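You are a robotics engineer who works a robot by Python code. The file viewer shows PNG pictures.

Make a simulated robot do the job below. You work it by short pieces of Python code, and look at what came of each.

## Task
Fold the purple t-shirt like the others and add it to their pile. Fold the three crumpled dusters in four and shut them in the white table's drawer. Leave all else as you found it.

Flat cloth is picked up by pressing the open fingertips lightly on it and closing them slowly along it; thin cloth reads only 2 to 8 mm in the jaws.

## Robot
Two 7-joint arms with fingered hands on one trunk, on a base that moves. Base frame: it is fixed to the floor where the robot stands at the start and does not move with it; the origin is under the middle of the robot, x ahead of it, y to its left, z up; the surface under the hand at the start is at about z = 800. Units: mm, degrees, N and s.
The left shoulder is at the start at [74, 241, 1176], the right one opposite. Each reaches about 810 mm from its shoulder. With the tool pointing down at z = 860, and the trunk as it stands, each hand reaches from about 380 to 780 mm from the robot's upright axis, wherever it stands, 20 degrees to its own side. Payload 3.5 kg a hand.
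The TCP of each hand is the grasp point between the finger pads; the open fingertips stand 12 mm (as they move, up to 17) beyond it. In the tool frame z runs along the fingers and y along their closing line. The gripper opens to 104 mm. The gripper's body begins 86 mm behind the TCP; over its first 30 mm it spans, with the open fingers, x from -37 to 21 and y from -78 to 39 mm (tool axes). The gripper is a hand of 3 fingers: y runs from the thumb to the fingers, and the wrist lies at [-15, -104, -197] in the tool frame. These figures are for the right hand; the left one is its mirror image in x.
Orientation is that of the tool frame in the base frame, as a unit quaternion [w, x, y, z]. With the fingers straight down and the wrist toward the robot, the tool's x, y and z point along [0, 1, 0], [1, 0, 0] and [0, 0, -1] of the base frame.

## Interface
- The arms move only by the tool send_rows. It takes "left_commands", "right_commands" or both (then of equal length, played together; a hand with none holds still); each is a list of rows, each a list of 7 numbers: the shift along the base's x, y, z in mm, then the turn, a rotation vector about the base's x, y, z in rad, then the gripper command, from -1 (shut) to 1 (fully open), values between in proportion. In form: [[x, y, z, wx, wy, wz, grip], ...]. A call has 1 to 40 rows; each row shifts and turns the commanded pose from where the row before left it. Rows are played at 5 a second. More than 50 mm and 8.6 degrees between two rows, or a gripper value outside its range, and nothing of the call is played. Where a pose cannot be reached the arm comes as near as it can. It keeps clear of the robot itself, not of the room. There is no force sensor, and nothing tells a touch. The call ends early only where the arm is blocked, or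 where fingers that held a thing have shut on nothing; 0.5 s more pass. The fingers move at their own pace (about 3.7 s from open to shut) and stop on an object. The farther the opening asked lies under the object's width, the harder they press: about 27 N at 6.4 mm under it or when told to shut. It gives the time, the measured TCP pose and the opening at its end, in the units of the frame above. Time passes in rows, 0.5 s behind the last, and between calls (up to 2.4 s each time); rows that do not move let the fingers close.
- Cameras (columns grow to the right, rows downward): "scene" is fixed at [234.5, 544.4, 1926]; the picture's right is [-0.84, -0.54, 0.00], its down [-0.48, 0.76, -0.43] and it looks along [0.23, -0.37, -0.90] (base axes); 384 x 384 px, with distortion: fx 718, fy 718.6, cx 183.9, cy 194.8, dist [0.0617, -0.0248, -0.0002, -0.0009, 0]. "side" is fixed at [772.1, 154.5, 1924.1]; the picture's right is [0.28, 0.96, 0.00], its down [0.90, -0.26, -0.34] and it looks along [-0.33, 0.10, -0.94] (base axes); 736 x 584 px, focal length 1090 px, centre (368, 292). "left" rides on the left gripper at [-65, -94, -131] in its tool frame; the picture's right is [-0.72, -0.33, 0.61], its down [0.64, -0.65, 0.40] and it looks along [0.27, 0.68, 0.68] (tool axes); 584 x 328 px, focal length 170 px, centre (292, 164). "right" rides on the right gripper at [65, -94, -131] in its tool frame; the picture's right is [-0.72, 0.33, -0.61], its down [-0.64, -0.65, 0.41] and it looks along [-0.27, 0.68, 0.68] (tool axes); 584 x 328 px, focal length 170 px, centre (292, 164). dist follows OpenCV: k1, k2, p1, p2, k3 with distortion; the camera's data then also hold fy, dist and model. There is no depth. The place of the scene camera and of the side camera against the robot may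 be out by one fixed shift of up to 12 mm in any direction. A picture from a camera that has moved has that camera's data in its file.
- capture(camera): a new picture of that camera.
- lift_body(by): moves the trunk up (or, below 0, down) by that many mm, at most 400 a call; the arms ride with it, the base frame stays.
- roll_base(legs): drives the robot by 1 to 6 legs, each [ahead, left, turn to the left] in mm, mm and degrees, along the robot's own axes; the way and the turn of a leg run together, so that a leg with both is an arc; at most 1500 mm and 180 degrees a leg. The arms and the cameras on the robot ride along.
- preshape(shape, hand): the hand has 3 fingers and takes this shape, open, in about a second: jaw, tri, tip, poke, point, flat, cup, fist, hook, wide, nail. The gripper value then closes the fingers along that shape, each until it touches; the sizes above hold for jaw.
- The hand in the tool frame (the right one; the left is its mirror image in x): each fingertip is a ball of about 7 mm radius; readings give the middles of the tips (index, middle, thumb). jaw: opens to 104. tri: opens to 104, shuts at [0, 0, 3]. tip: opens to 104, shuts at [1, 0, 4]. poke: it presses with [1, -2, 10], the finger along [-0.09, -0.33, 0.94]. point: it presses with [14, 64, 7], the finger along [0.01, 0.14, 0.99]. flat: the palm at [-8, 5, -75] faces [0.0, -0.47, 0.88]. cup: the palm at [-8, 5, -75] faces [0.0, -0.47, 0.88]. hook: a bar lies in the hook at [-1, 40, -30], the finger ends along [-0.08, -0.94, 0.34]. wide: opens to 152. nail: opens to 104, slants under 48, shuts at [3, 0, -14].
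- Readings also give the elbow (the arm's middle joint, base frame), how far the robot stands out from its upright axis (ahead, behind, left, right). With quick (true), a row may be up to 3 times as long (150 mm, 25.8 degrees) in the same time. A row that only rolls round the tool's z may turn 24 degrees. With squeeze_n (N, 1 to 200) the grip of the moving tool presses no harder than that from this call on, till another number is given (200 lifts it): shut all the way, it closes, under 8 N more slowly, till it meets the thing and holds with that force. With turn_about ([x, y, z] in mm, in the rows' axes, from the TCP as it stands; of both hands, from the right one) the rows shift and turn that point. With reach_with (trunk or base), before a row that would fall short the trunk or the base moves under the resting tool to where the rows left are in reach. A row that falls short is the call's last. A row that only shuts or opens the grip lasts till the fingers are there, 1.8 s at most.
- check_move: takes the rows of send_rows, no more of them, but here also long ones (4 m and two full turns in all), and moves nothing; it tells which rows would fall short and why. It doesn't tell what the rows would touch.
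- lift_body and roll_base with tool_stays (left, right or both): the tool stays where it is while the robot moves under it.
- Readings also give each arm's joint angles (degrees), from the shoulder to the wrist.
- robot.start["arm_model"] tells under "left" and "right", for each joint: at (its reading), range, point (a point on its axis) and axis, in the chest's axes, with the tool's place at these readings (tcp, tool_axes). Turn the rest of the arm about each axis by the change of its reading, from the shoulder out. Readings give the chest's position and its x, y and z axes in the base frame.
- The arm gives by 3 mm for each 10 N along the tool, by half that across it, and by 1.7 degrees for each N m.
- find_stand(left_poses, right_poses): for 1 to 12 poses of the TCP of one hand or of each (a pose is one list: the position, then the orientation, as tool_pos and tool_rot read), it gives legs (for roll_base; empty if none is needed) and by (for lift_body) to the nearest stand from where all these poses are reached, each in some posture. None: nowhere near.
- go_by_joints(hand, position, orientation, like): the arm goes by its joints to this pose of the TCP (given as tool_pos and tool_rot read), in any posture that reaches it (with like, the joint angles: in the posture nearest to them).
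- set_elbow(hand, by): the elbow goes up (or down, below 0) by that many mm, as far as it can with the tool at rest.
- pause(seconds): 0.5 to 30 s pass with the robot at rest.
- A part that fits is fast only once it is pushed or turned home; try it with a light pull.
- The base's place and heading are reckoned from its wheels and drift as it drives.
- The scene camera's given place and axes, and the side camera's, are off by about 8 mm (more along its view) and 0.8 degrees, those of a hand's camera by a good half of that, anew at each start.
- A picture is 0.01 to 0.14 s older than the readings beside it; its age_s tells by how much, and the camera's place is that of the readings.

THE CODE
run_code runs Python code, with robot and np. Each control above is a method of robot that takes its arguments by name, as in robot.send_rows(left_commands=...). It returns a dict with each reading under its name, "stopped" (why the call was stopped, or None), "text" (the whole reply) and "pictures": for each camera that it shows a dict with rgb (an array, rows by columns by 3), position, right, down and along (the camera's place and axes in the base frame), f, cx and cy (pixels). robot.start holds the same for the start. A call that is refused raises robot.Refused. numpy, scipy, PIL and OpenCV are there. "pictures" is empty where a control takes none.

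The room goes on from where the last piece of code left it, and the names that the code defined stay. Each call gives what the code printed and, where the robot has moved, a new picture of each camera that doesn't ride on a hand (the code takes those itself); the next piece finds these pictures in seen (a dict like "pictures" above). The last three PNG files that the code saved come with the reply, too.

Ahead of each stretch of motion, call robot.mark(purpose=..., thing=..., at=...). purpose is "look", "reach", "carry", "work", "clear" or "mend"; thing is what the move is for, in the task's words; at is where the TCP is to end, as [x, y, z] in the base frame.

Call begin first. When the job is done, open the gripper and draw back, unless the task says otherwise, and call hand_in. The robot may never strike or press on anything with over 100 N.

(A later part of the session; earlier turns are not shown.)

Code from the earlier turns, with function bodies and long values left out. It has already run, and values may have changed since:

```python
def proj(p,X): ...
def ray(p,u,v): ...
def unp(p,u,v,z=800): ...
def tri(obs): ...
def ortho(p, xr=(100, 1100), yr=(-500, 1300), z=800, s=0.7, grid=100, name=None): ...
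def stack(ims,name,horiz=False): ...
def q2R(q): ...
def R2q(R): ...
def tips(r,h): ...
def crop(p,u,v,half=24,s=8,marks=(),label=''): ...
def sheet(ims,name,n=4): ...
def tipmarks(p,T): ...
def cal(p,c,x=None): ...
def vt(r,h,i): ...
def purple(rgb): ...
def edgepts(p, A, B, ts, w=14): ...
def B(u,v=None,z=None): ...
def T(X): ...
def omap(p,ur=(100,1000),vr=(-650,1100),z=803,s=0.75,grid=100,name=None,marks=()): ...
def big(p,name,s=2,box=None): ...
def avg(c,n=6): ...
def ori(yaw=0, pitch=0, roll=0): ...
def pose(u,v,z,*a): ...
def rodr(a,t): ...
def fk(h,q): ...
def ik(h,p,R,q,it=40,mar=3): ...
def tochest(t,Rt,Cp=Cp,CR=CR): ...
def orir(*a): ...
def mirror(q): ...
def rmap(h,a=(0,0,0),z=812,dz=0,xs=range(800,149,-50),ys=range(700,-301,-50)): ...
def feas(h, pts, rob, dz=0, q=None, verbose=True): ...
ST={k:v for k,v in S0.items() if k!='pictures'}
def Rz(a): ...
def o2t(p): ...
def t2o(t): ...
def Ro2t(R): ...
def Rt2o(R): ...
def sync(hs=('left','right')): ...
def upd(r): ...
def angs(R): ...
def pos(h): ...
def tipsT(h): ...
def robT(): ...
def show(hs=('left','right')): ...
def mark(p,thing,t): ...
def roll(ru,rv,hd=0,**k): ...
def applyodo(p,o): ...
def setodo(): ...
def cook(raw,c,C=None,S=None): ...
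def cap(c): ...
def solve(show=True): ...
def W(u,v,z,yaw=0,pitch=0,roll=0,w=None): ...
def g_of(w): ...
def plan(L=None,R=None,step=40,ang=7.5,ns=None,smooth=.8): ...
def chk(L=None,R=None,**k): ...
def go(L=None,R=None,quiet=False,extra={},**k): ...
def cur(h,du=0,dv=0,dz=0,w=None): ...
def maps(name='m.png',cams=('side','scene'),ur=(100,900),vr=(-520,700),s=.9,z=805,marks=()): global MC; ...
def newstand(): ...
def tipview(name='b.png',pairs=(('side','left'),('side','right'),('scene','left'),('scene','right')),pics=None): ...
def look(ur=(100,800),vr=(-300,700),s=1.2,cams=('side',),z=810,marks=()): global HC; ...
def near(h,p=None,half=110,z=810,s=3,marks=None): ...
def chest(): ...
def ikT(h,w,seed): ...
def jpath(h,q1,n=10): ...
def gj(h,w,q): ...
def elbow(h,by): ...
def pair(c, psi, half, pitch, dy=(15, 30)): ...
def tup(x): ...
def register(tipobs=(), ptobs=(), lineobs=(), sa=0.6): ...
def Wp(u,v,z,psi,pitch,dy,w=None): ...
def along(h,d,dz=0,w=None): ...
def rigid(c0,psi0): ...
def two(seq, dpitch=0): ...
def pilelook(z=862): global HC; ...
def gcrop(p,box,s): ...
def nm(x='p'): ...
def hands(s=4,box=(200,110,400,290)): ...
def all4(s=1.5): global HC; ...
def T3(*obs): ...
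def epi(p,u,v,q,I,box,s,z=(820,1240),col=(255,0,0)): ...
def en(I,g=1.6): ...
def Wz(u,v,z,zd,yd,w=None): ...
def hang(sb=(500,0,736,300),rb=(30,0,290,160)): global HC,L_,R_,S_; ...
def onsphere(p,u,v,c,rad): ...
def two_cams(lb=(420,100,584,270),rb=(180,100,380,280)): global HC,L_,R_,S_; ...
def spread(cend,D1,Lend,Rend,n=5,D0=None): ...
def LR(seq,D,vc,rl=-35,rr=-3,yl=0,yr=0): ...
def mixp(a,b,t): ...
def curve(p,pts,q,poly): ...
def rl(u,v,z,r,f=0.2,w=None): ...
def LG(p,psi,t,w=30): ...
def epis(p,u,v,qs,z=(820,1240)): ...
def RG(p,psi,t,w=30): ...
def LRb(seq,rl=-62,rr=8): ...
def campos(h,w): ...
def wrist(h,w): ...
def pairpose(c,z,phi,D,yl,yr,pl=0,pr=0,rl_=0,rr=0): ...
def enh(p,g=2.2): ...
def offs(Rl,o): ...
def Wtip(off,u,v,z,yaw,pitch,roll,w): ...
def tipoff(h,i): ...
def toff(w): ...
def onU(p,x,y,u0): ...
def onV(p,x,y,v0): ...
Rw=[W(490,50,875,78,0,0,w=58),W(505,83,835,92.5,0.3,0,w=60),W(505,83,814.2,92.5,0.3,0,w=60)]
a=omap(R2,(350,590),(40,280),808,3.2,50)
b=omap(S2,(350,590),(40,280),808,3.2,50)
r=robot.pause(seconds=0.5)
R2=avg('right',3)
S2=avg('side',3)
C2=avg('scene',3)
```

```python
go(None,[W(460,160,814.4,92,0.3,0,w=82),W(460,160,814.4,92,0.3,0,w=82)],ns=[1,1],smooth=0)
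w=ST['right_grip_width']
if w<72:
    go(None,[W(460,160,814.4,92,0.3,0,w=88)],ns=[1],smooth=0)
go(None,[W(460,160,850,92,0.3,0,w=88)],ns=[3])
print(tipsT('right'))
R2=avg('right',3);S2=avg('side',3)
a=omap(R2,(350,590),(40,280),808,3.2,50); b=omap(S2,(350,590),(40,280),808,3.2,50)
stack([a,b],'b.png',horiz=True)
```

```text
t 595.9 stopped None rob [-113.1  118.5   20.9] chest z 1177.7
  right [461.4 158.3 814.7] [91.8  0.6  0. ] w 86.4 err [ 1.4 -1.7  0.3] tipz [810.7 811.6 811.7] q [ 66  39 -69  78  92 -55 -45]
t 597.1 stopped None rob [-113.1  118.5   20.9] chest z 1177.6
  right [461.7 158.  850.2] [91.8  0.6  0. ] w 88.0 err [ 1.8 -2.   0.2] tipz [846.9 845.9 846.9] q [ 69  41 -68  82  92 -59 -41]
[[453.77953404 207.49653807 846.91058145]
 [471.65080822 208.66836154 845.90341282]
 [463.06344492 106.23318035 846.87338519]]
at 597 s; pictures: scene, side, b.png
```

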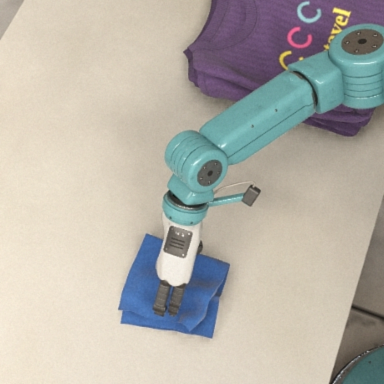

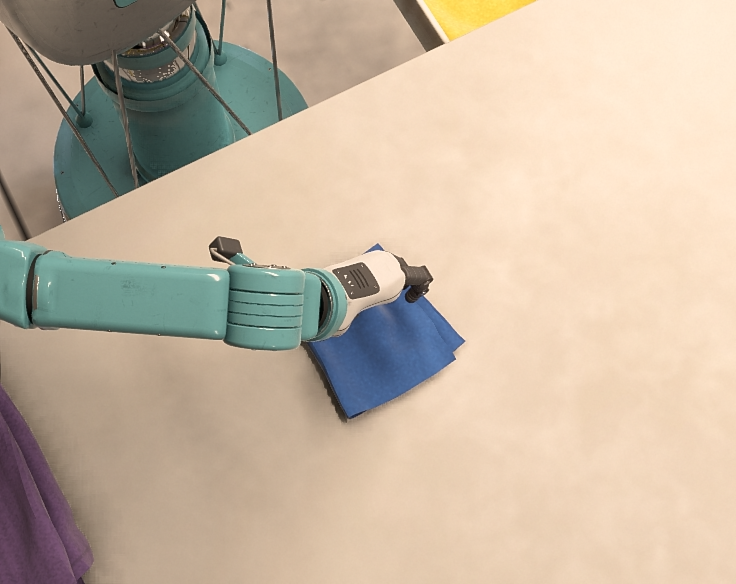

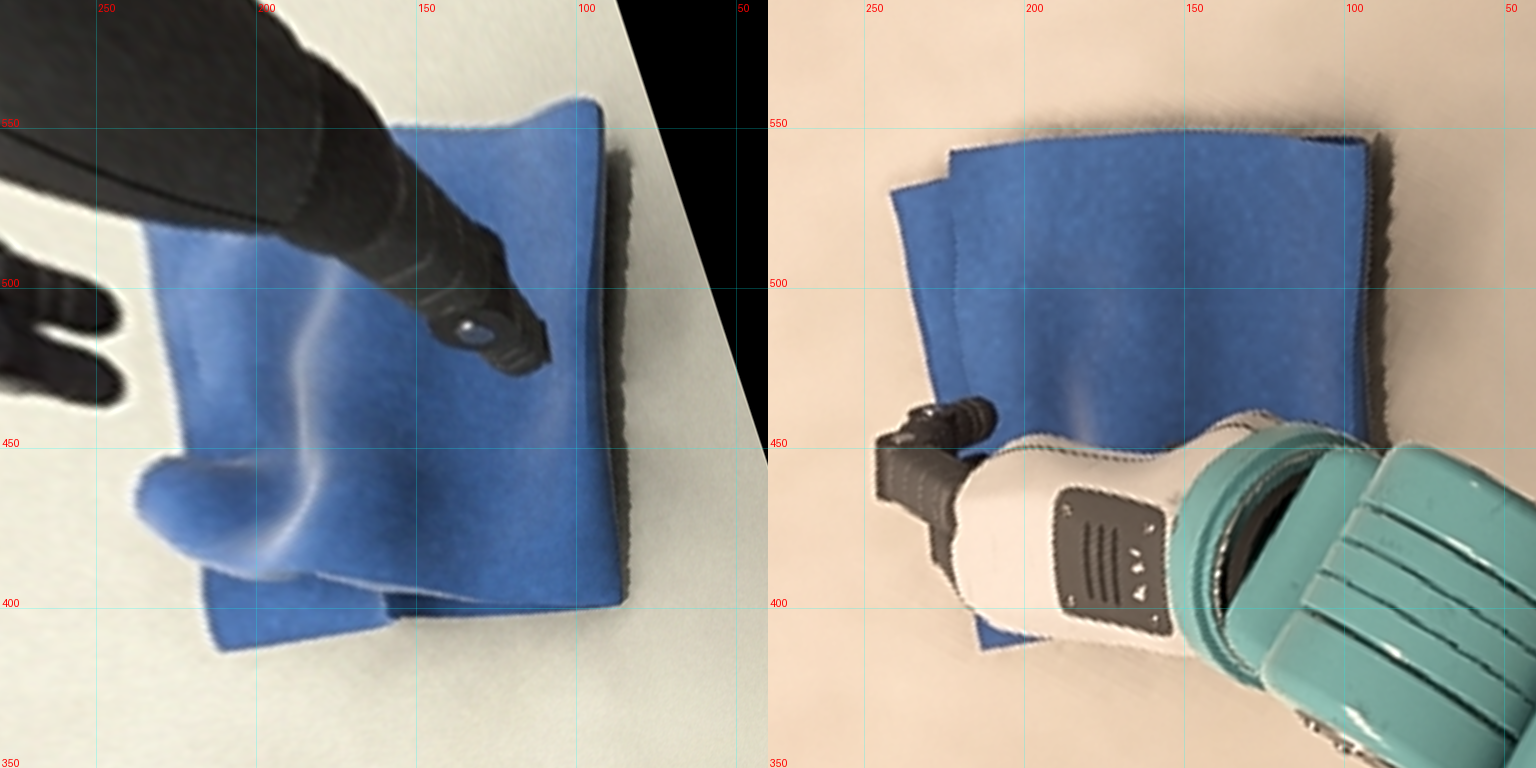

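```python
go(None,[W(436,152,840,92,0.3,0,w=62),W(436,152,832,92,0.3,0,w=62),W(436,152,814,92,0.3,0,w=62),W(436,153,814,92,0.3,0,w=90),W(436,153.5,820.5,92,-7,0,w=90)],ns=[4,1,3,5,2],smooth=0)
print(tipsT('right'))
R2=avg('right',2);S2=avg('side',2);C2=avg('scene',2)
a=omap(R2,(350,590),(40,280),808,3.2,50); b=omap(C2,(350,590),(40,280),808,3.2,50)
stack([a,b],'b.png',horiz=True)
```

```text
t 601.3 stopped None rob [-113.1  118.5   20.9] chest z 1177.6
  right [438.1 152.1 820.8] [91.8 -6.7  0.1] w 36.8 err [ 2.1 -1.3  0.3] tipz [813.7 813.3 820.5] q [ 68  40 -71  85  84 -60 -33]
[[432.19851525 177.70993344 813.66906511]
 [448.34335229 186.03940247 813.31666931]
 [437.73107718 132.85708161 820.5416513 ]]
at 602 s; pictures: scene, side, b.png
```

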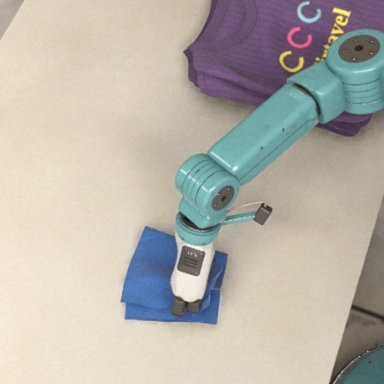

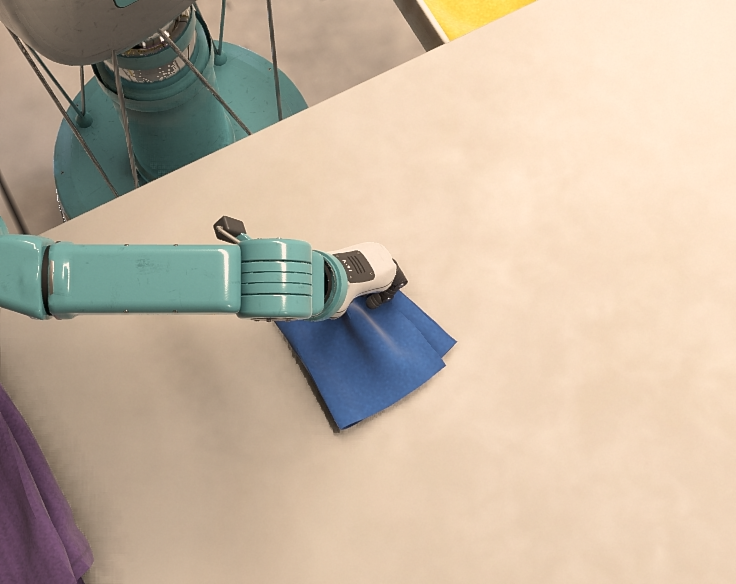

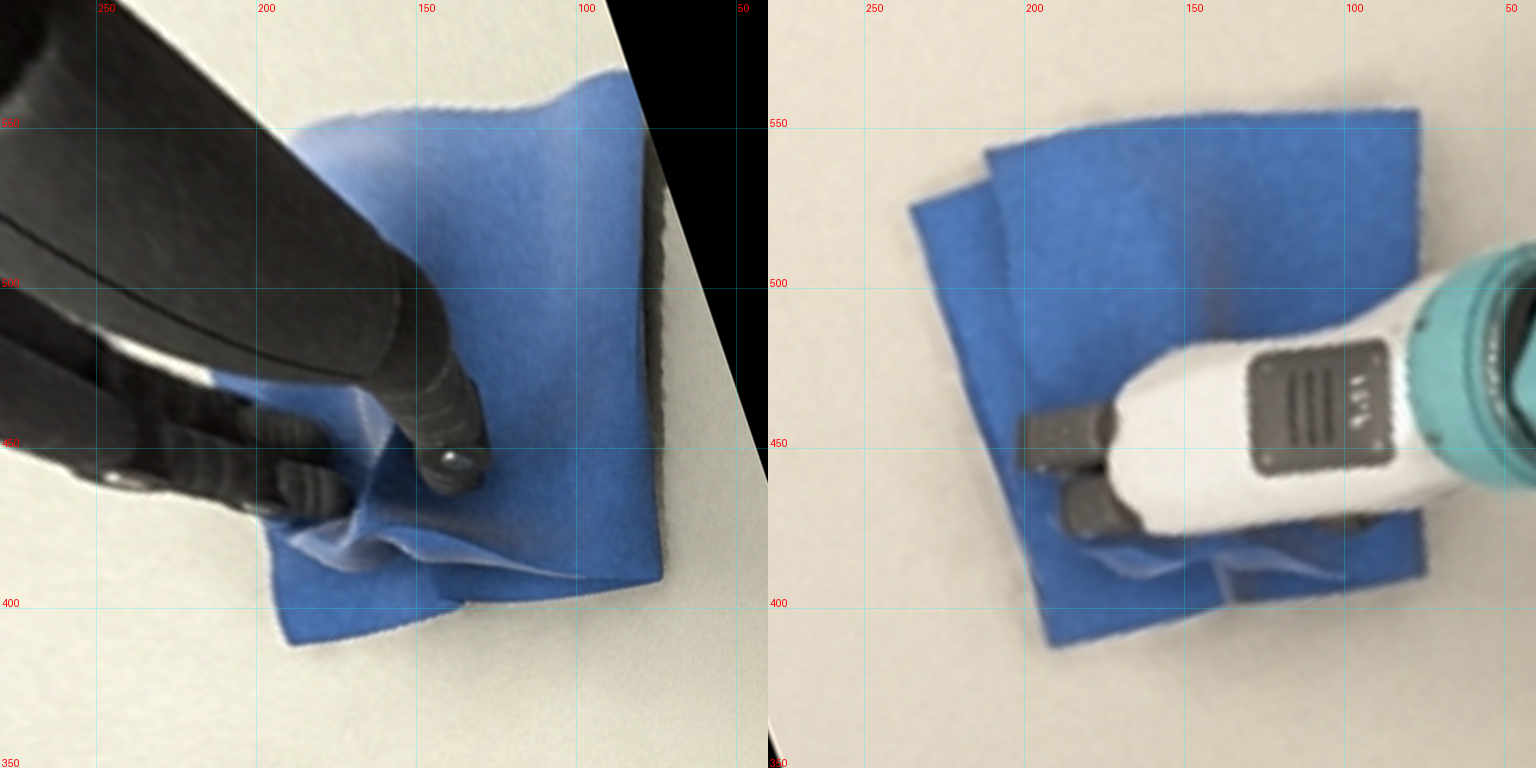

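```python
mark('mend','blue duster: lift the hand clear',(430,140,870))
go(None,[W(436,153.5,822,92,-7,0,w=96),W(430,140,875,92,0,0,w=96)],ns=[1,3],smooth=0)
print(tipsT('right'))
R2=avg('right',3);S2=avg('side',2);C2=avg('scene',2)
a=omap(R2,(350,590),(40,280),808,3.2,50); b=omap(S2,(350,590),(40,280),808,3.2,50)
stack([a,b],'b.png',horiz=True)
gcrop(enh(R2,1.4),(150,100,420,328),4).save('a.png')
```

```text
t 603.1 stopped None rob [-113.1  118.5   20.9] chest z 1178.0
  right [432.1 138.3 874.6] [91.8 -0.   0. ] w 94.4 err [ 2.1 -1.7 -0.4] tipz [870.6 871.  872. ] q [ 69  48 -67  94  90 -59 -34]
[[424.66859038 193.40733874 870.6       ]
 [440.88258083 193.21625292 871.        ]
 [434.18166677  81.65090099 872.        ]]
at 603 s; pictures: scene, side, b.png, a.png
```

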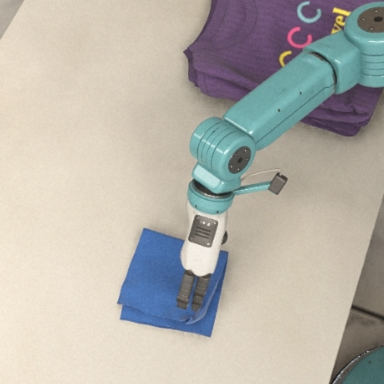

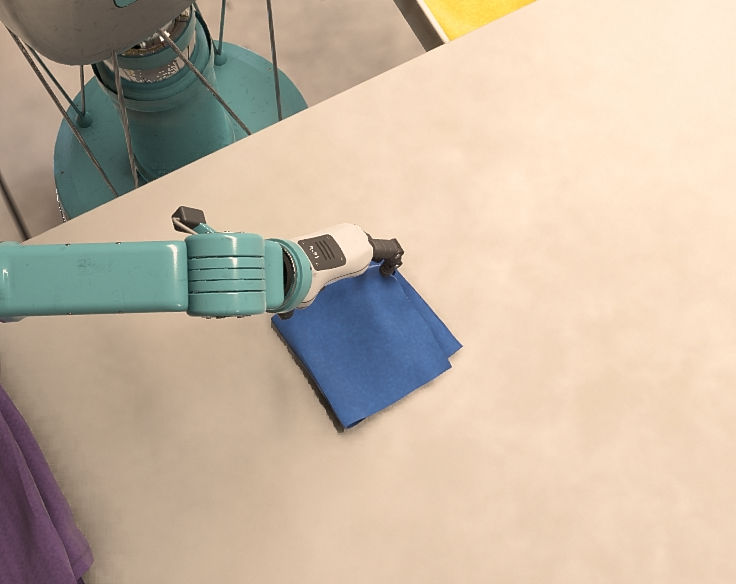

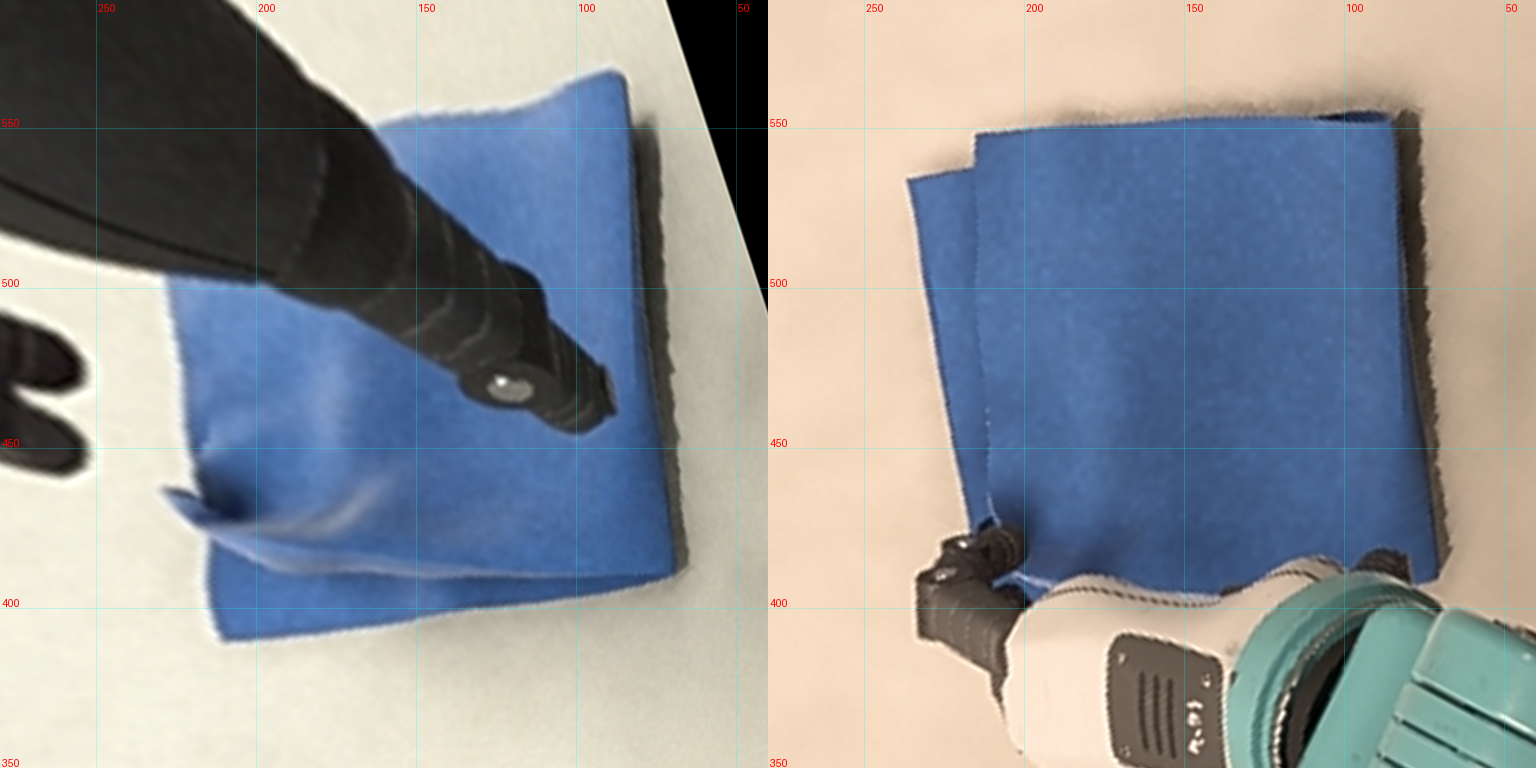

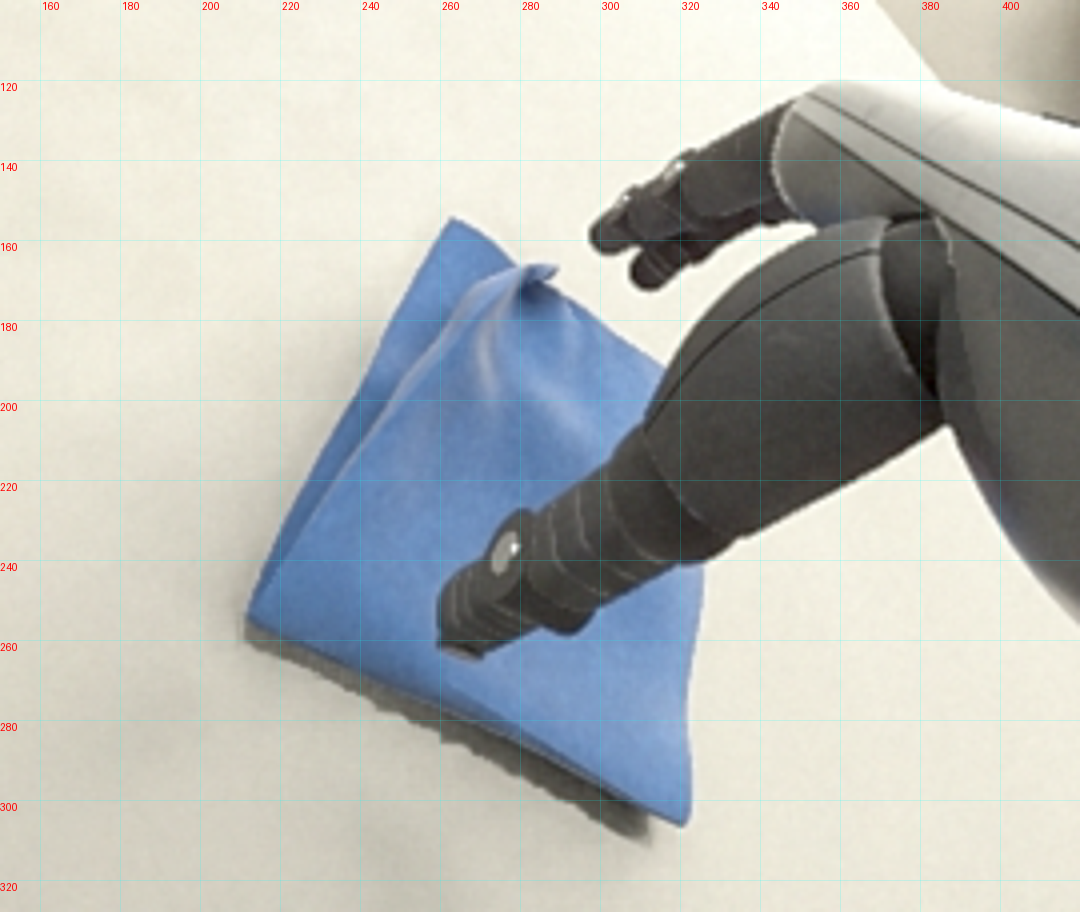

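```python
Rw=[W(444,183,840,98,8,0,w=0),W(444,183,814.5,98,8,0,w=0)]
sl=[W(325,369,814.5,94,8,0,w=0),W(207,555,814.5,90,8,0,w=0)]
chk(None,Rw+sl)
sl2=[W(325,369,816,94,15,0,w=0),W(207,555,817,90,22,0,w=0)]
chk(None,Rw+sl2)
feas('right',[(207,555,814,90,8,0),(207,555,817,90,22,0),(207,555,817,75,15,0),(207,555,817,60,15,0)],robT())
```

```text
15 rows: right hand would fall short: row 15 (row 15: joint 2 at its end (1 is at the shoulder); short by 11.0 mm and 0.0 degrees; the last pose is in reach with the trunk moved by -50.0 mm; with reach_with the robot looks for a place from which the rows are in reach)
15 rows: every row is in reach
right (207, 555, 814, 90, 8, 0) err 66.6 [  77.  -20. -105.   47.   70.  -30.   14.]
right (207, 555, 817, 90, 22, 0) err 0.0 [  73.  -18. -103.   54.   46.  -16.   30.]
right (207, 555, 817, 75, 15, 0) err 4.8 [ 65. -20. -89.  58.  24. -38.  42.]
right (207, 555, 817, 60, 15, 0) err 72.3 [  76.  -20. -110.   61.   25.  -50.   79.]
at 603 s; pictures: scene, side
```

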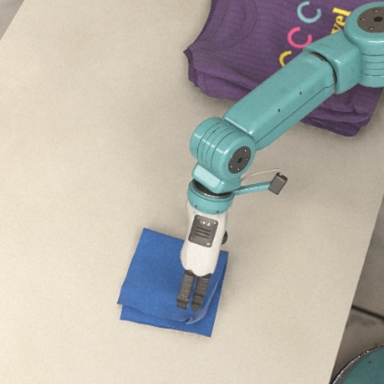

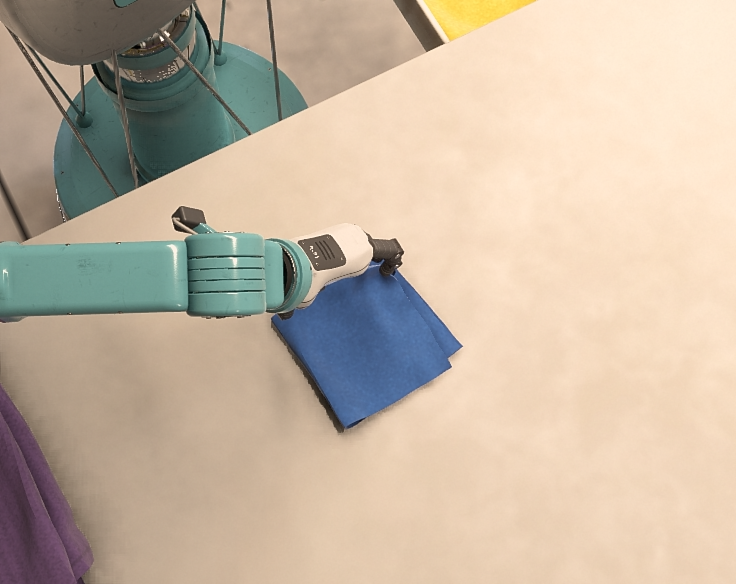

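```python
mark('reach','blue duster',(452,175,815))
Rw=[W(450,172,848,98,8,0,w=0)]
sl=[W(332,358,815,94,10,0,w=0),W(213,541,815.5,90,15,0,w=0)]
if chk(None,Rw+[W(452,175,815,98,8,0,w=0)]+sl):
    go(None,Rw,ns=[14],smooth=0)
    go(None,[W(452,175,826,98,8,0,w=0),W(452,175,814.2,98,8,0,w=0)],ns=[2,3])
    print(tipsT('right'))
    R2=avg('right',2); gcrop(enh(R2,1.4),(170,100,420,328),3).save('a.png')
```

```text
15 rows: every row is in reach
t 606.4 stopped None rob [-113.1  118.5   20.9] chest z 1178.1
  right [451.7 169.6 848.5] [97.9  8.2  0.1] w 0.0 err [ 1.7 -2.4  0.5] tipz [844.4 845.6 844.1] q [ 65  40 -63  79 100 -58 -54]
t 607.9 stopped None rob [-113.1  118.5   20.9] chest z 1178.1
  right [453.8 173.  815.1] [97.9  8.3  0.1] w 0.0 err [ 1.8 -2.   0.9] tipz [812.6 813.  814.7] q [ 62  38 -63  74 100 -56 -59]
[[447.24130874 172.01362479 812.58497067]
 [462.81037855 176.23756286 813.04585298]
 [455.95796008 171.07251669 814.67884386]]
at 608 s; pictures: scene, side, a.png
```

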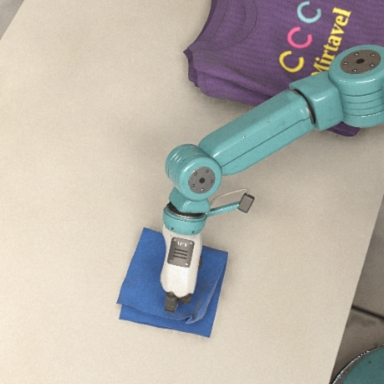

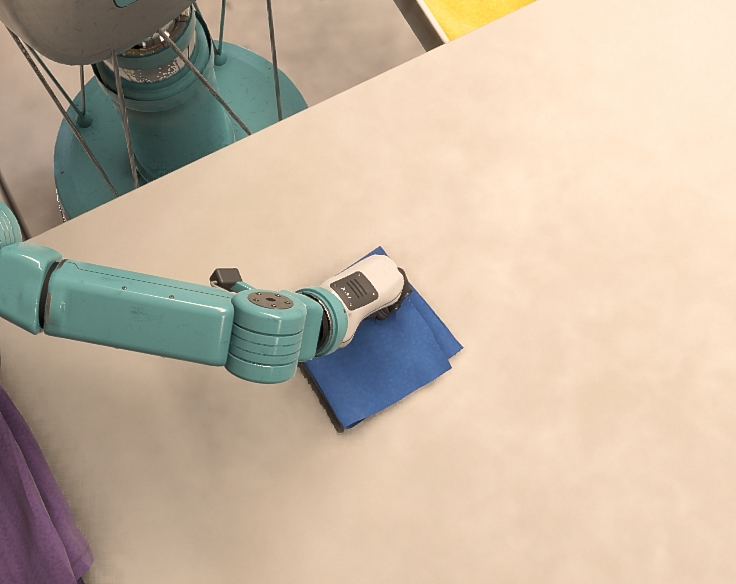

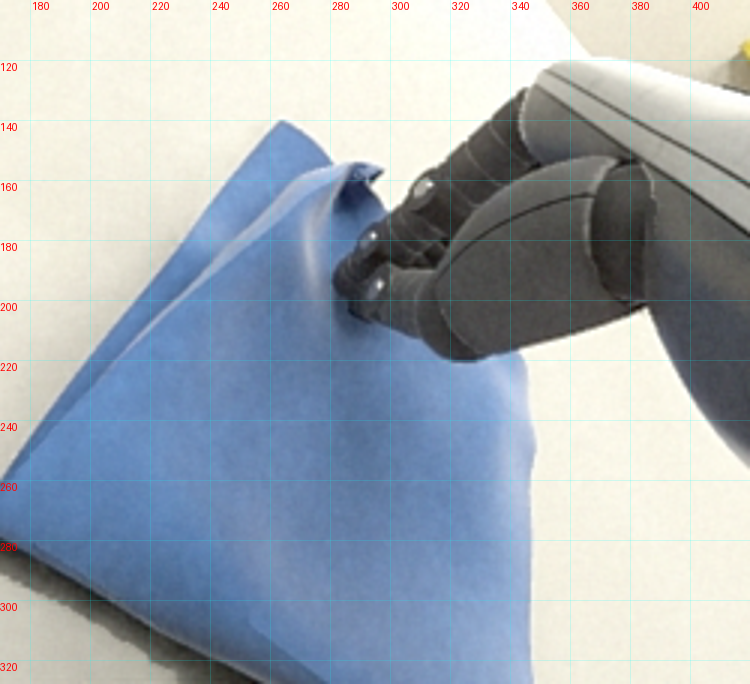

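```python
mark('carry','blue duster: slide it to the table edge over the drawer',(213,541,814))
go(None,[W(451,177,812.8,98,8,0,w=0),W(332,358,812.8,94,10,0,w=0)],ns=[1,15])
print(tipsT('right'))
R2=avg('right',2);S2=avg('side',2)
a=omap(R2,(230,470),(220,460),808,3.2,50); b=omap(S2,(230,470),(220,460),808,3.2,50)
stack([a,b],'b.png',horiz=True)
```

```text
t 611.7 stopped None rob [-113.1  118.5   20.9] chest z 1177.7
  right [334.2 355.9 814.7] [93.7 10.1 -0. ] w 0.0 err [ 2.2 -2.   1.9] tipz [812.2 813.3 813.7] q [ 64  17 -75  83  70 -43 -18]
[[329.02181882 352.67611538 812.24803078]
 [347.22668651 359.3635288  813.33949499]
 [337.13735612 357.32181683 813.69561925]]
at 612 s; pictures: scene, side, b.png
```

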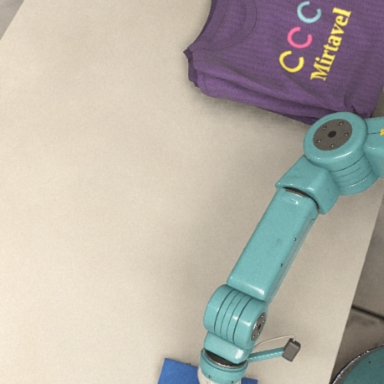

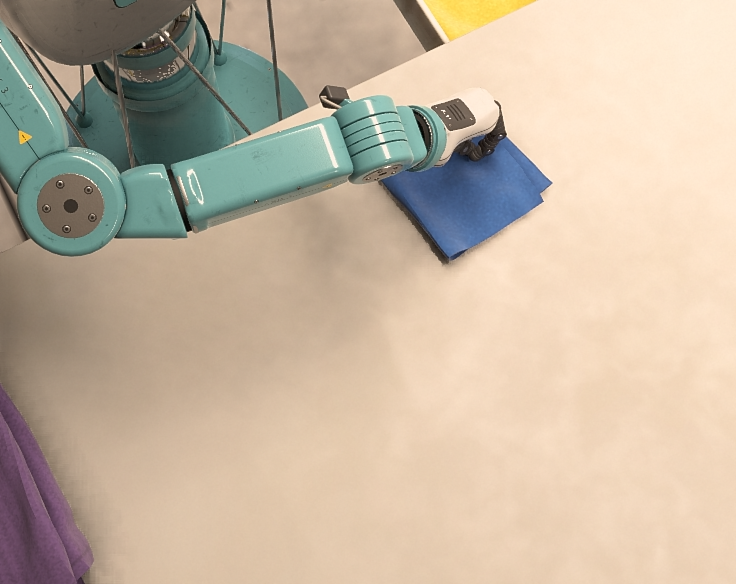

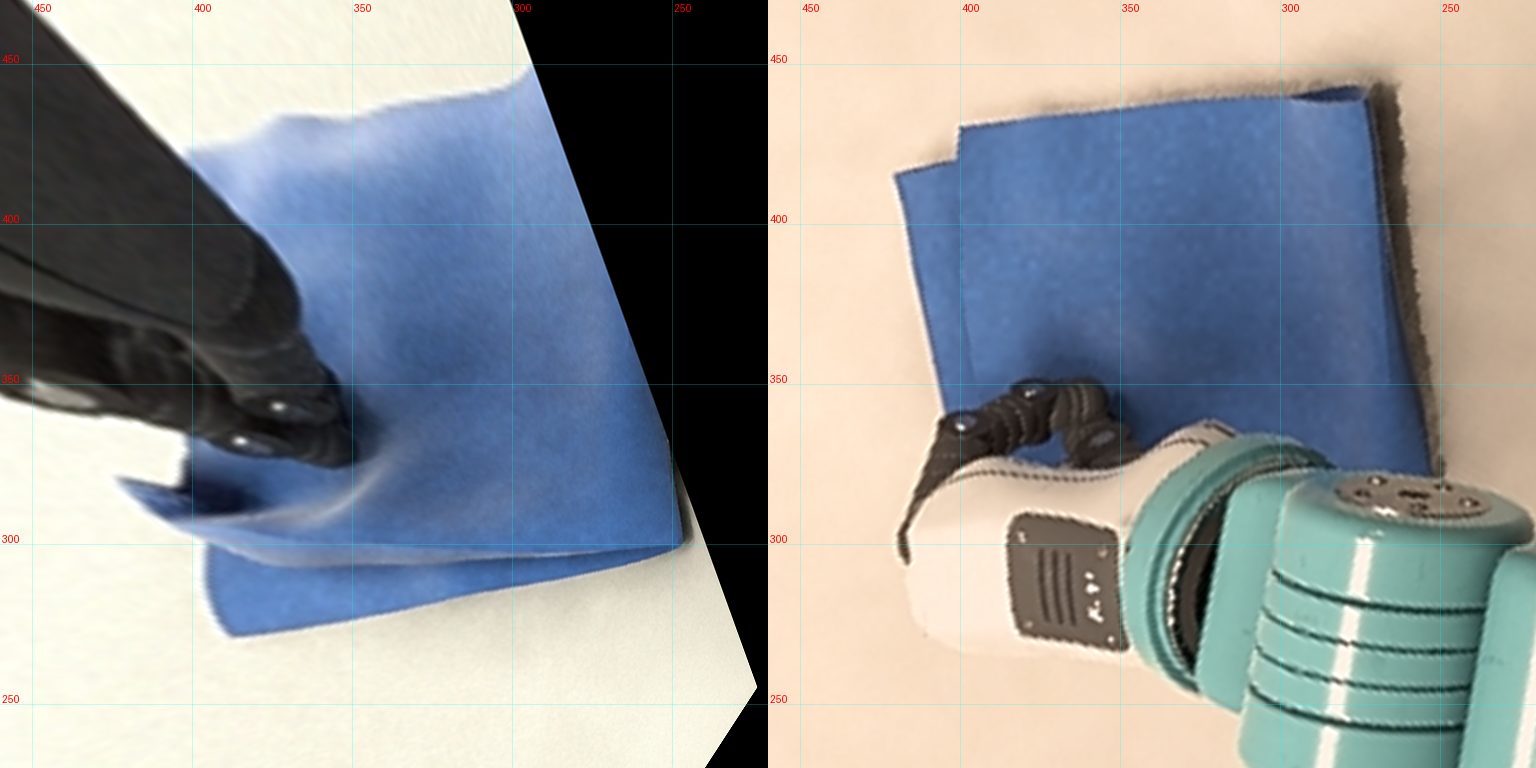

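```python
sl=[W(250,440,812.8,88,12,0,w=0),W(201,541,813,82,15,0,w=0)]
if chk(None,sl):
    go(None,sl,ns=[8,9])
    print(tipsT('right'))
    R2=avg('right',3);S2=avg('side',2)
    a=omap(R2,(100,340),(400,640),805,3.2,50); b=omap(S2,(100,340),(400,640),805,3.2,50)
    stack([a,b],'b.png',horiz=True)
    gcrop(enh(R2,1.3),(130,100,420,328),4).save('a.png')
```

```text
6 rows: every row is in reach
t 615.6 stopped None rob [-113.1  118.5   20.9] chest z 1178.4
  right [202.9 538.7 814.6] [81.9 15.1 -0.2] w 0.0 err [ 2.  -2.2  1.6] tipz [811.9 813.5 813.7] q [ 63 -17 -86  60  31 -37  28]
[[197.23140727 536.83030799 811.88658632]
 [216.39736714 539.5421661  813.51195019]
 [206.09939858 539.58046125 813.71289054]]
at 616 s; pictures: scene, side, b.png, a.png
```

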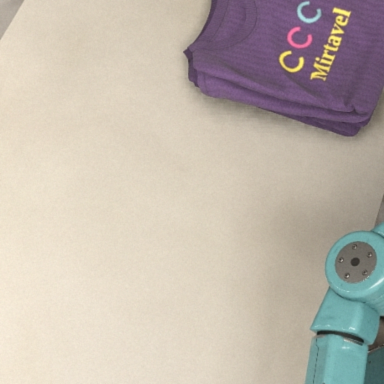

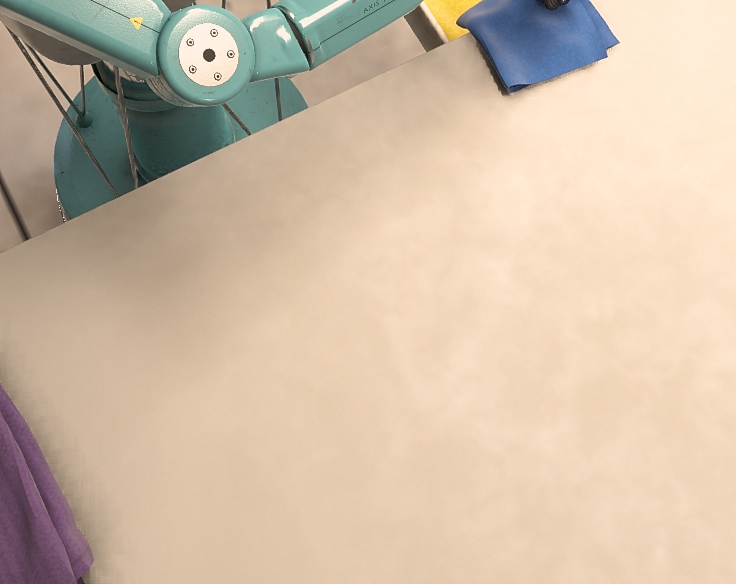

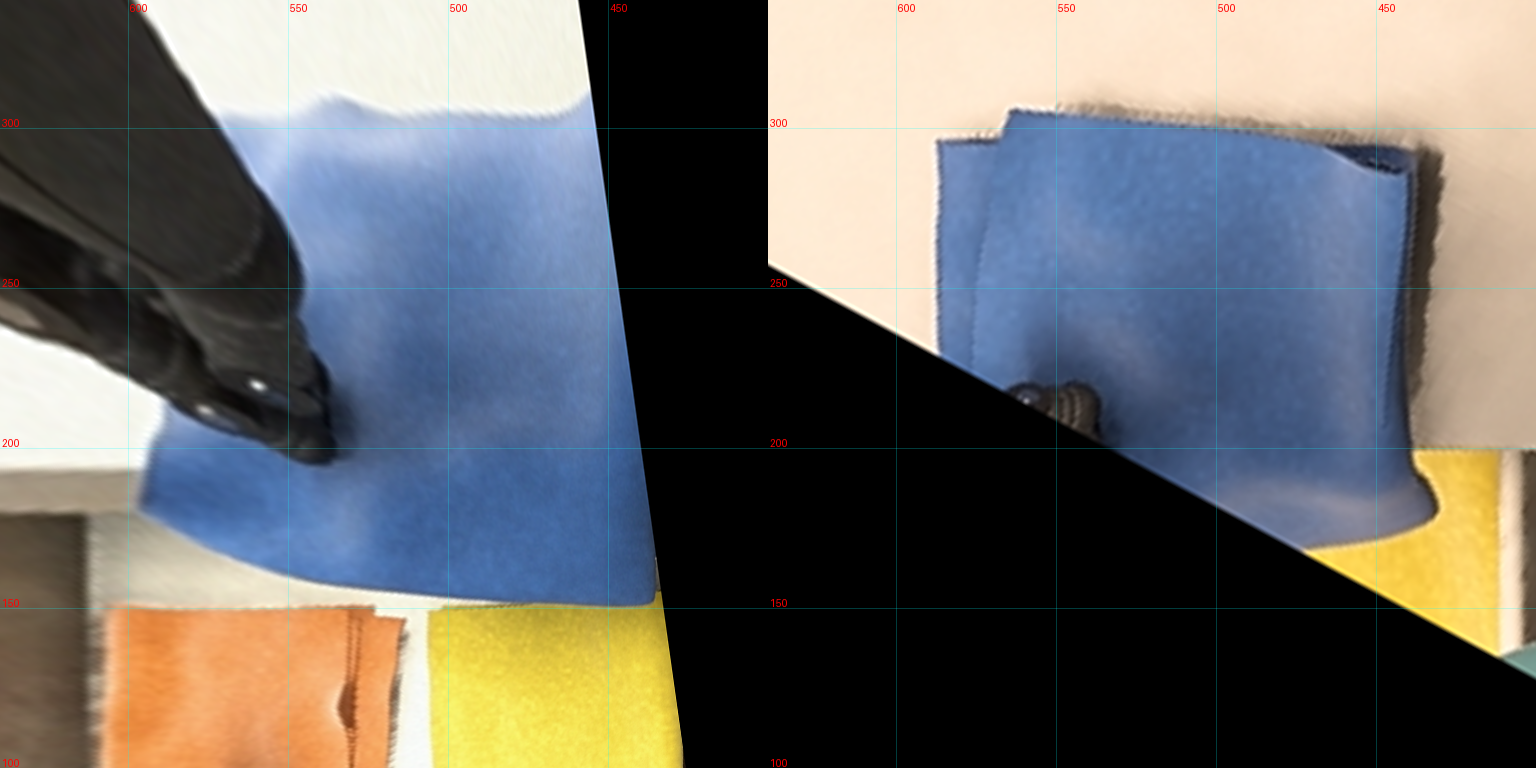

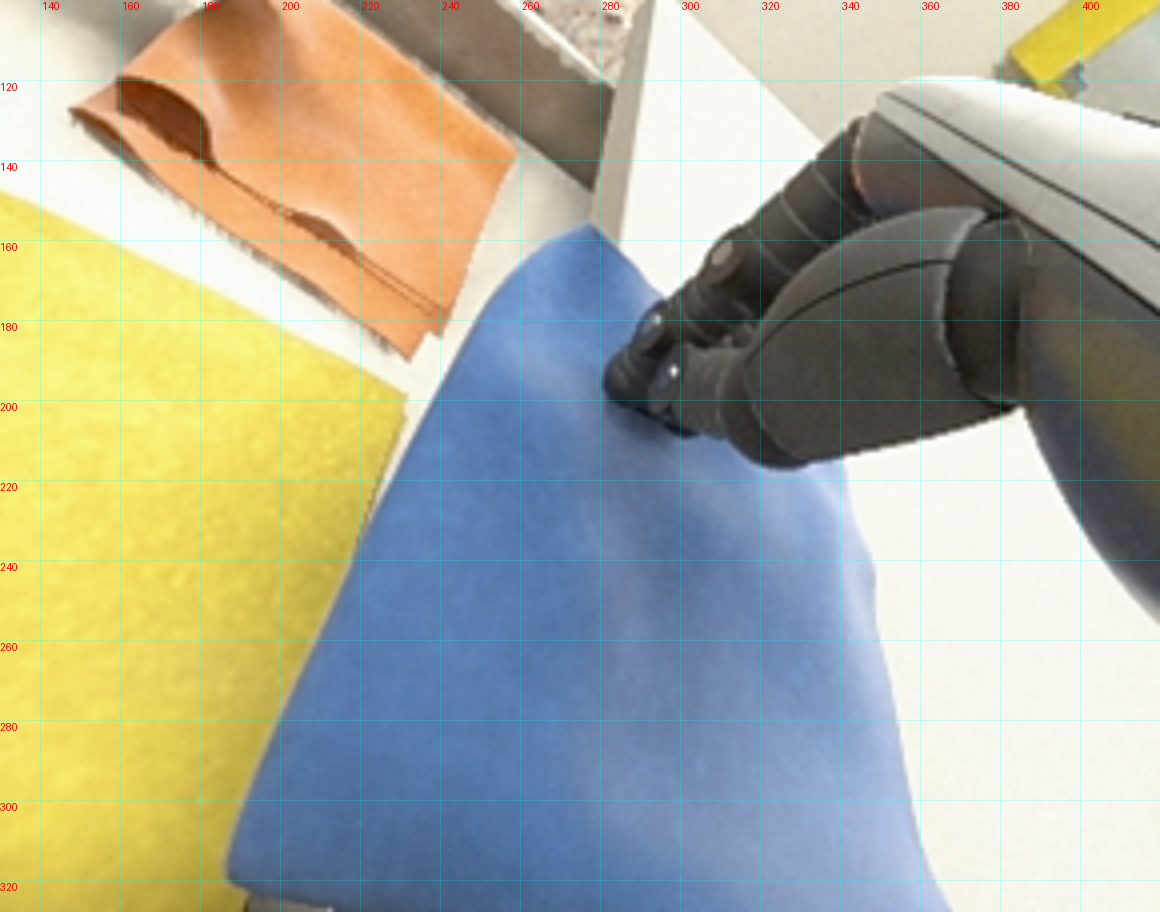

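```python
R1=avg('right',3)
Rw=[W(205,535,850,82,15,0,w=0),W(270,380,890,75,10,0,w=20),W(360,150,920,55,5,0,w=40),W(370,0,930,40,0,0,w=50)]
Lw=[cur('left',0,0,8,w=40),W(55,670,795,0,15,0,w=45),W(95,590,806,0,38,0,w=50),W(132,510,806,0,50,0,w=50)]
rest=[W(200,510,795,0,50,0,w=60),W(180,510,805,0,50,0,w=0),W(116,511,768,0,32,0,w=0),W(80,511,725,0,16,0,w=0),W(36,511,730,0,3,0,w=30)]
ok=chk(Lw+rest,Rw+[Rw[-1]]*5,ns=[2,4,6,5,3,2,3,3,3])
```

```text
33 rows: every row is in reach
at 617 s; pictures: scene, side
```

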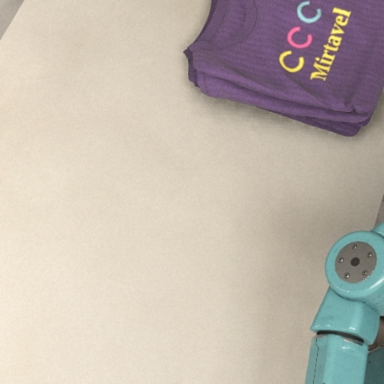

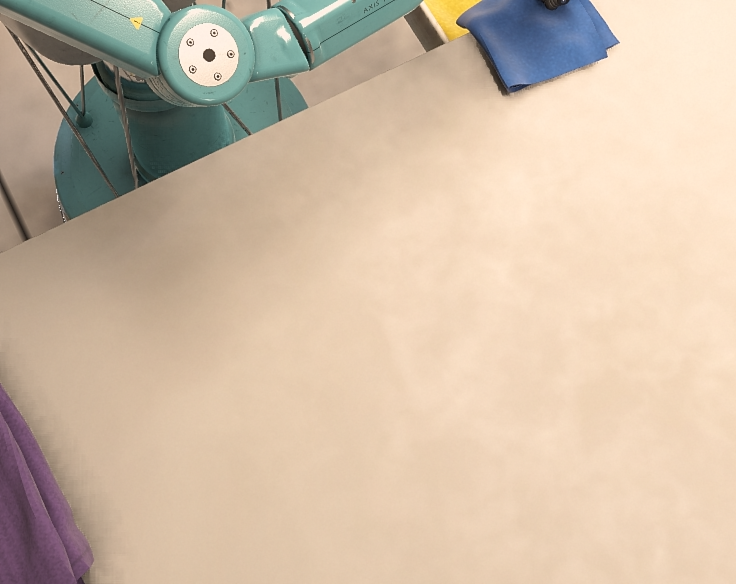

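```python
mark('reach','blue duster: overhanging edge',(180,510,803))
Rw=[W(205,535,850,82,15,0,w=0),W(260,400,885,77,10,0,w=15),W(330,240,910,65,5,0,w=35),W(360,120,920,52,3,0,w=50)]
go(Lw,Rw,ns=[2,4,6,5])
L2=avg('left',6); S2=avg('side',3)
stack([gcrop(enh(L2,1.6),(220,120,420,300),5),gcrop(S2,(440,0,640,110),5)],'a.png')
print(tipsT('left'))
```

```text
t 620.5 stopped None rob [-113.1  118.5   20.9] chest z 1178.5
  left [133.7 509.1 806.2] [ 0.1 50.1 -0. ] w 48.6 err [ 1.7 -0.9  0.2] tipz [827.6 828.5 778.9] q [ -30   11   18  115  120  -33 -105]
  right [362.9 118.3 920.4] [52.   3.1 -0.1] w 49.0 err [ 2.9 -1.7  0.4] tipz [918.2 918.3 916.8] q [ 72  61 -74 132  49 -62  44]
[[157.52763068 503.10895837 827.62108454]
 [157.07060915 520.50878334 828.49699669]
 [114.27312155 509.62622185 778.92044064]]
at 620 s; pictures: scene, side, a.png
```

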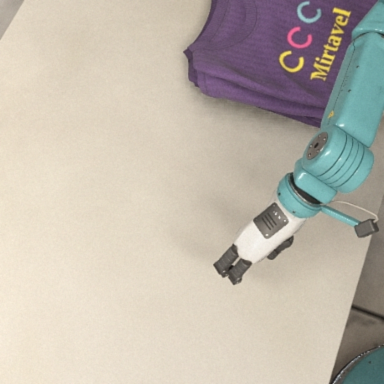

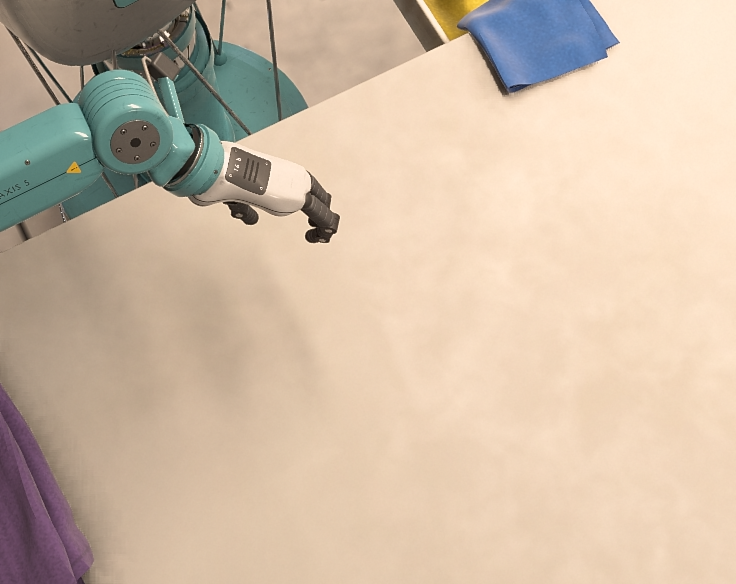

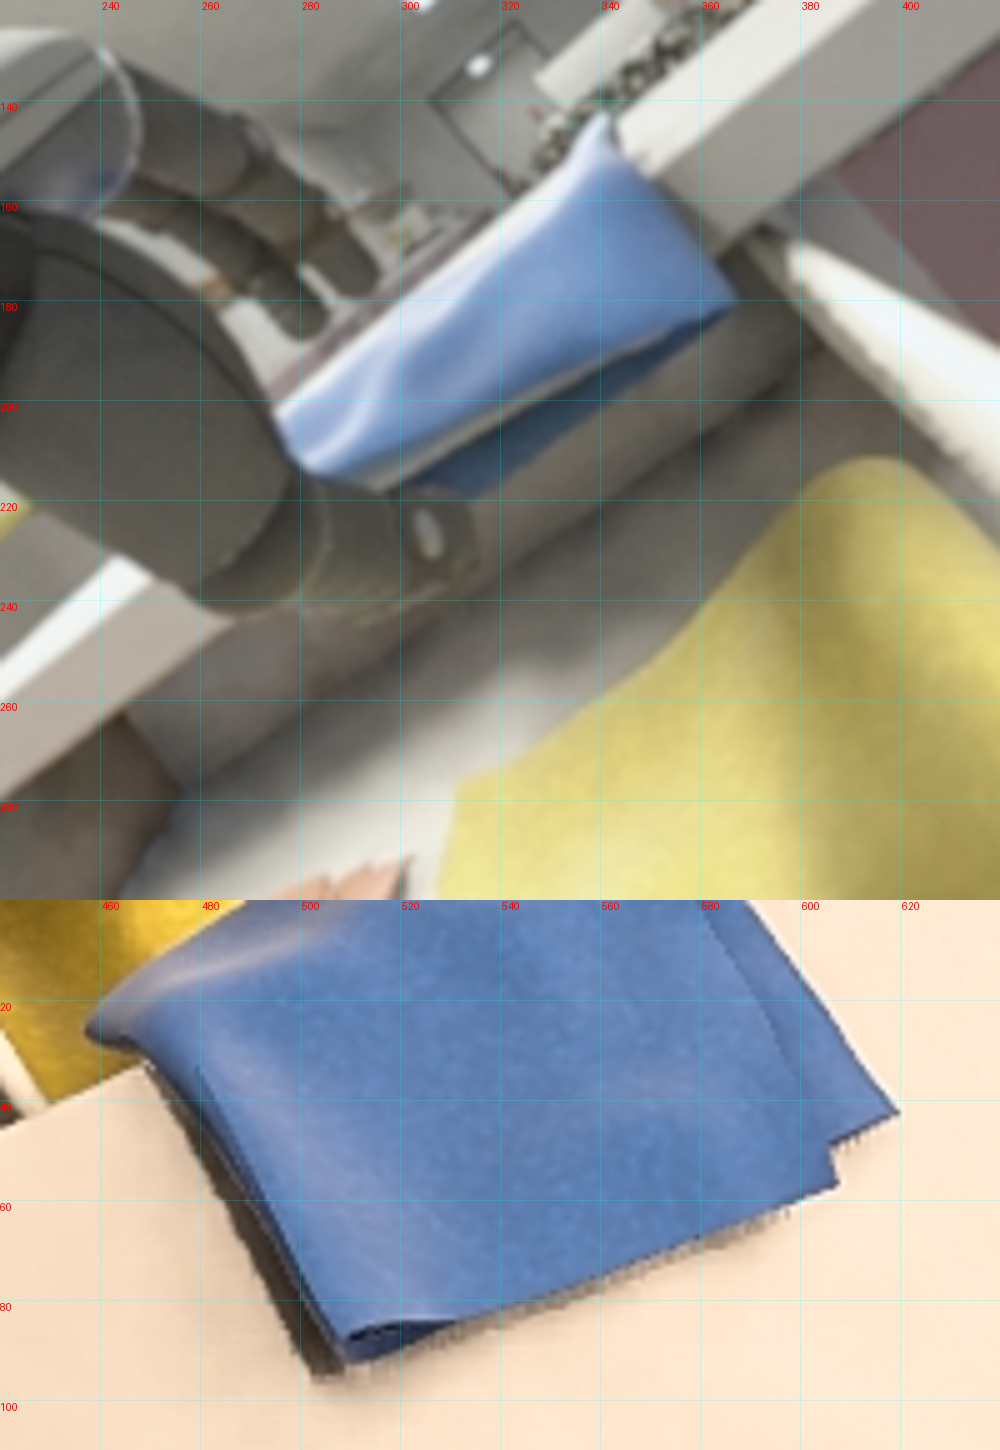

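```python
poly=[(187,320),(192,295),(205,268),(220,238),(238,200),(252,175),(265,162),(277,156)]
curve(L2,[(366,180.5),(345,189),(325,197),(305,207),(288,214)],R1,poly)
print(T3((L2,367,181),(S2,457,26)))
for q in [(350,194),(330,208),(314,219)]:
    print(q,[(np.round(onU(L2,*q,u0)).tolist(), round(np.hypot(198-u0,802-onU(L2,*q,u0)[2]))) for u0 in (160,165,170,175,180)])
```

```text
(366, 180.5) [162.6 443.  769.5] 0.1 188.0 314.8
(345, 189) [158.8 466.2 776.5] 0.1 204.6 268.9
(325, 197) [158.9 489.8 782.9] 0.1 221.9 234.1
(305, 207) [159.1 517.1 787.8] 0.1 236.1 203.9
(288, 214) [160.2 541.1 793.6] 0.1 247.7 182.8
[(367, 181), (457, 26)] [165. 443. 768.] [0.5 0.5] dist to left TCP 82.0
[165.04619911 443.16131857 767.98025696]
(350, 194) [([160.0, 466.0, 769.0], 51), ([165.0, 467.0, 767.0], 48), ([170.0, 467.0, 766.0], 46), ([175.0, 468.0, 765.0], 44), ([180.0, 468.0, 763.0], 43)]
(330, 208) [([160.0, 494.0, 769.0], 50), ([165.0, 496.0, 768.0], 47), ([170.0, 497.0, 767.0], 45), ([175.0, 498.0, 765.0], 43), ([180.0, 500.0, 764.0], 42)]
(314, 219) [([160.0, 518.0, 770.0], 50), ([165.0, 520.0, 769.0], 47), ([170.0, 522.0, 767.0], 45), ([175.0, 524.0, 766.0], 43), ([180.0, 526.0, 765.0], 41)]
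at 620 s; pictures: none, as the robot has not moved
```

```python
def TH(u,z,w,v=508,p=50):
    s,c=np.sin(np.radians(p)),np.cos(np.radians(p)); y=w/2+8
    return W(u+c*y-3*s-1.5,v,z+s*y+3*c,0,p,0,w=w)
Lw=[TH(118,760,76),TH(140,745,90),TH(192,743,90)]
up=[TH(187,754,76),TH(180,770,58),TH(178,786,36)]
cl=[W(178,508,805,0,50,0,w=0),W(178,508,805,0,50,0,w=0)]
print([np.round(w['p']) for w in Lw+up], campos('left',Lw[2]), wrist('left',Lw[2]))
if chk(Lw+up+cl,None):
    go(Lw,None,ns=[5,3,4])
    print(tipsT('left'))
    L1=avg('left',2)
    go(up,None,ns=[3,4,5],smooth=0)
    print(tipsT('left'))
    L2=avg('left',2)
    stack([gcrop(enh(L1,1.5),(220,120,400,290),5),gcrop(enh(L2,1.5),(220,120,400,290),5)],'a.png',horiz=True)
```

```text
[array([144., 508., 797.]), array([170., 508., 788.]), array([222., 508., 786.]), array([213., 508., 791.]), array([200., 508., 800.]), array([191., 508., 808.])] [ 61.49575262 443.         797.72571753] [  4.50894328 523.         832.48925534]
9 rows: every row is in reach
Traceback (most recent call last):
  File "code278", line 9, in <module>
    go(Lw,None,ns=[5,3,4])
    ~~^^^^^^^^^^^^^^^^^^^^
  File "code12", line 46, in go
    if not quiet:show(list(out))
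                 ~~~~^^^^^^^^^^^
  File "code9", line 21, in show
    print('t',ST['time'],'stopped',ST['stopped'],'rob',robT().round(1),'chest z',ST['chest position'][2])
                                                       ~~~~^^
  File "code9", line 19, in robT
    x,y,a=ST['robot x, y, heading'];p=o2t([x,y,0]);return np.array([p[0],p[1],a-np.degrees(TH)+ODO['a']])
                                                                                ~~~~~~~~~~^^^^
TypeError: loop of ufunc does not support argument 0 of type function which has no callable degrees method
at 623 s; pictures: scene, side
```

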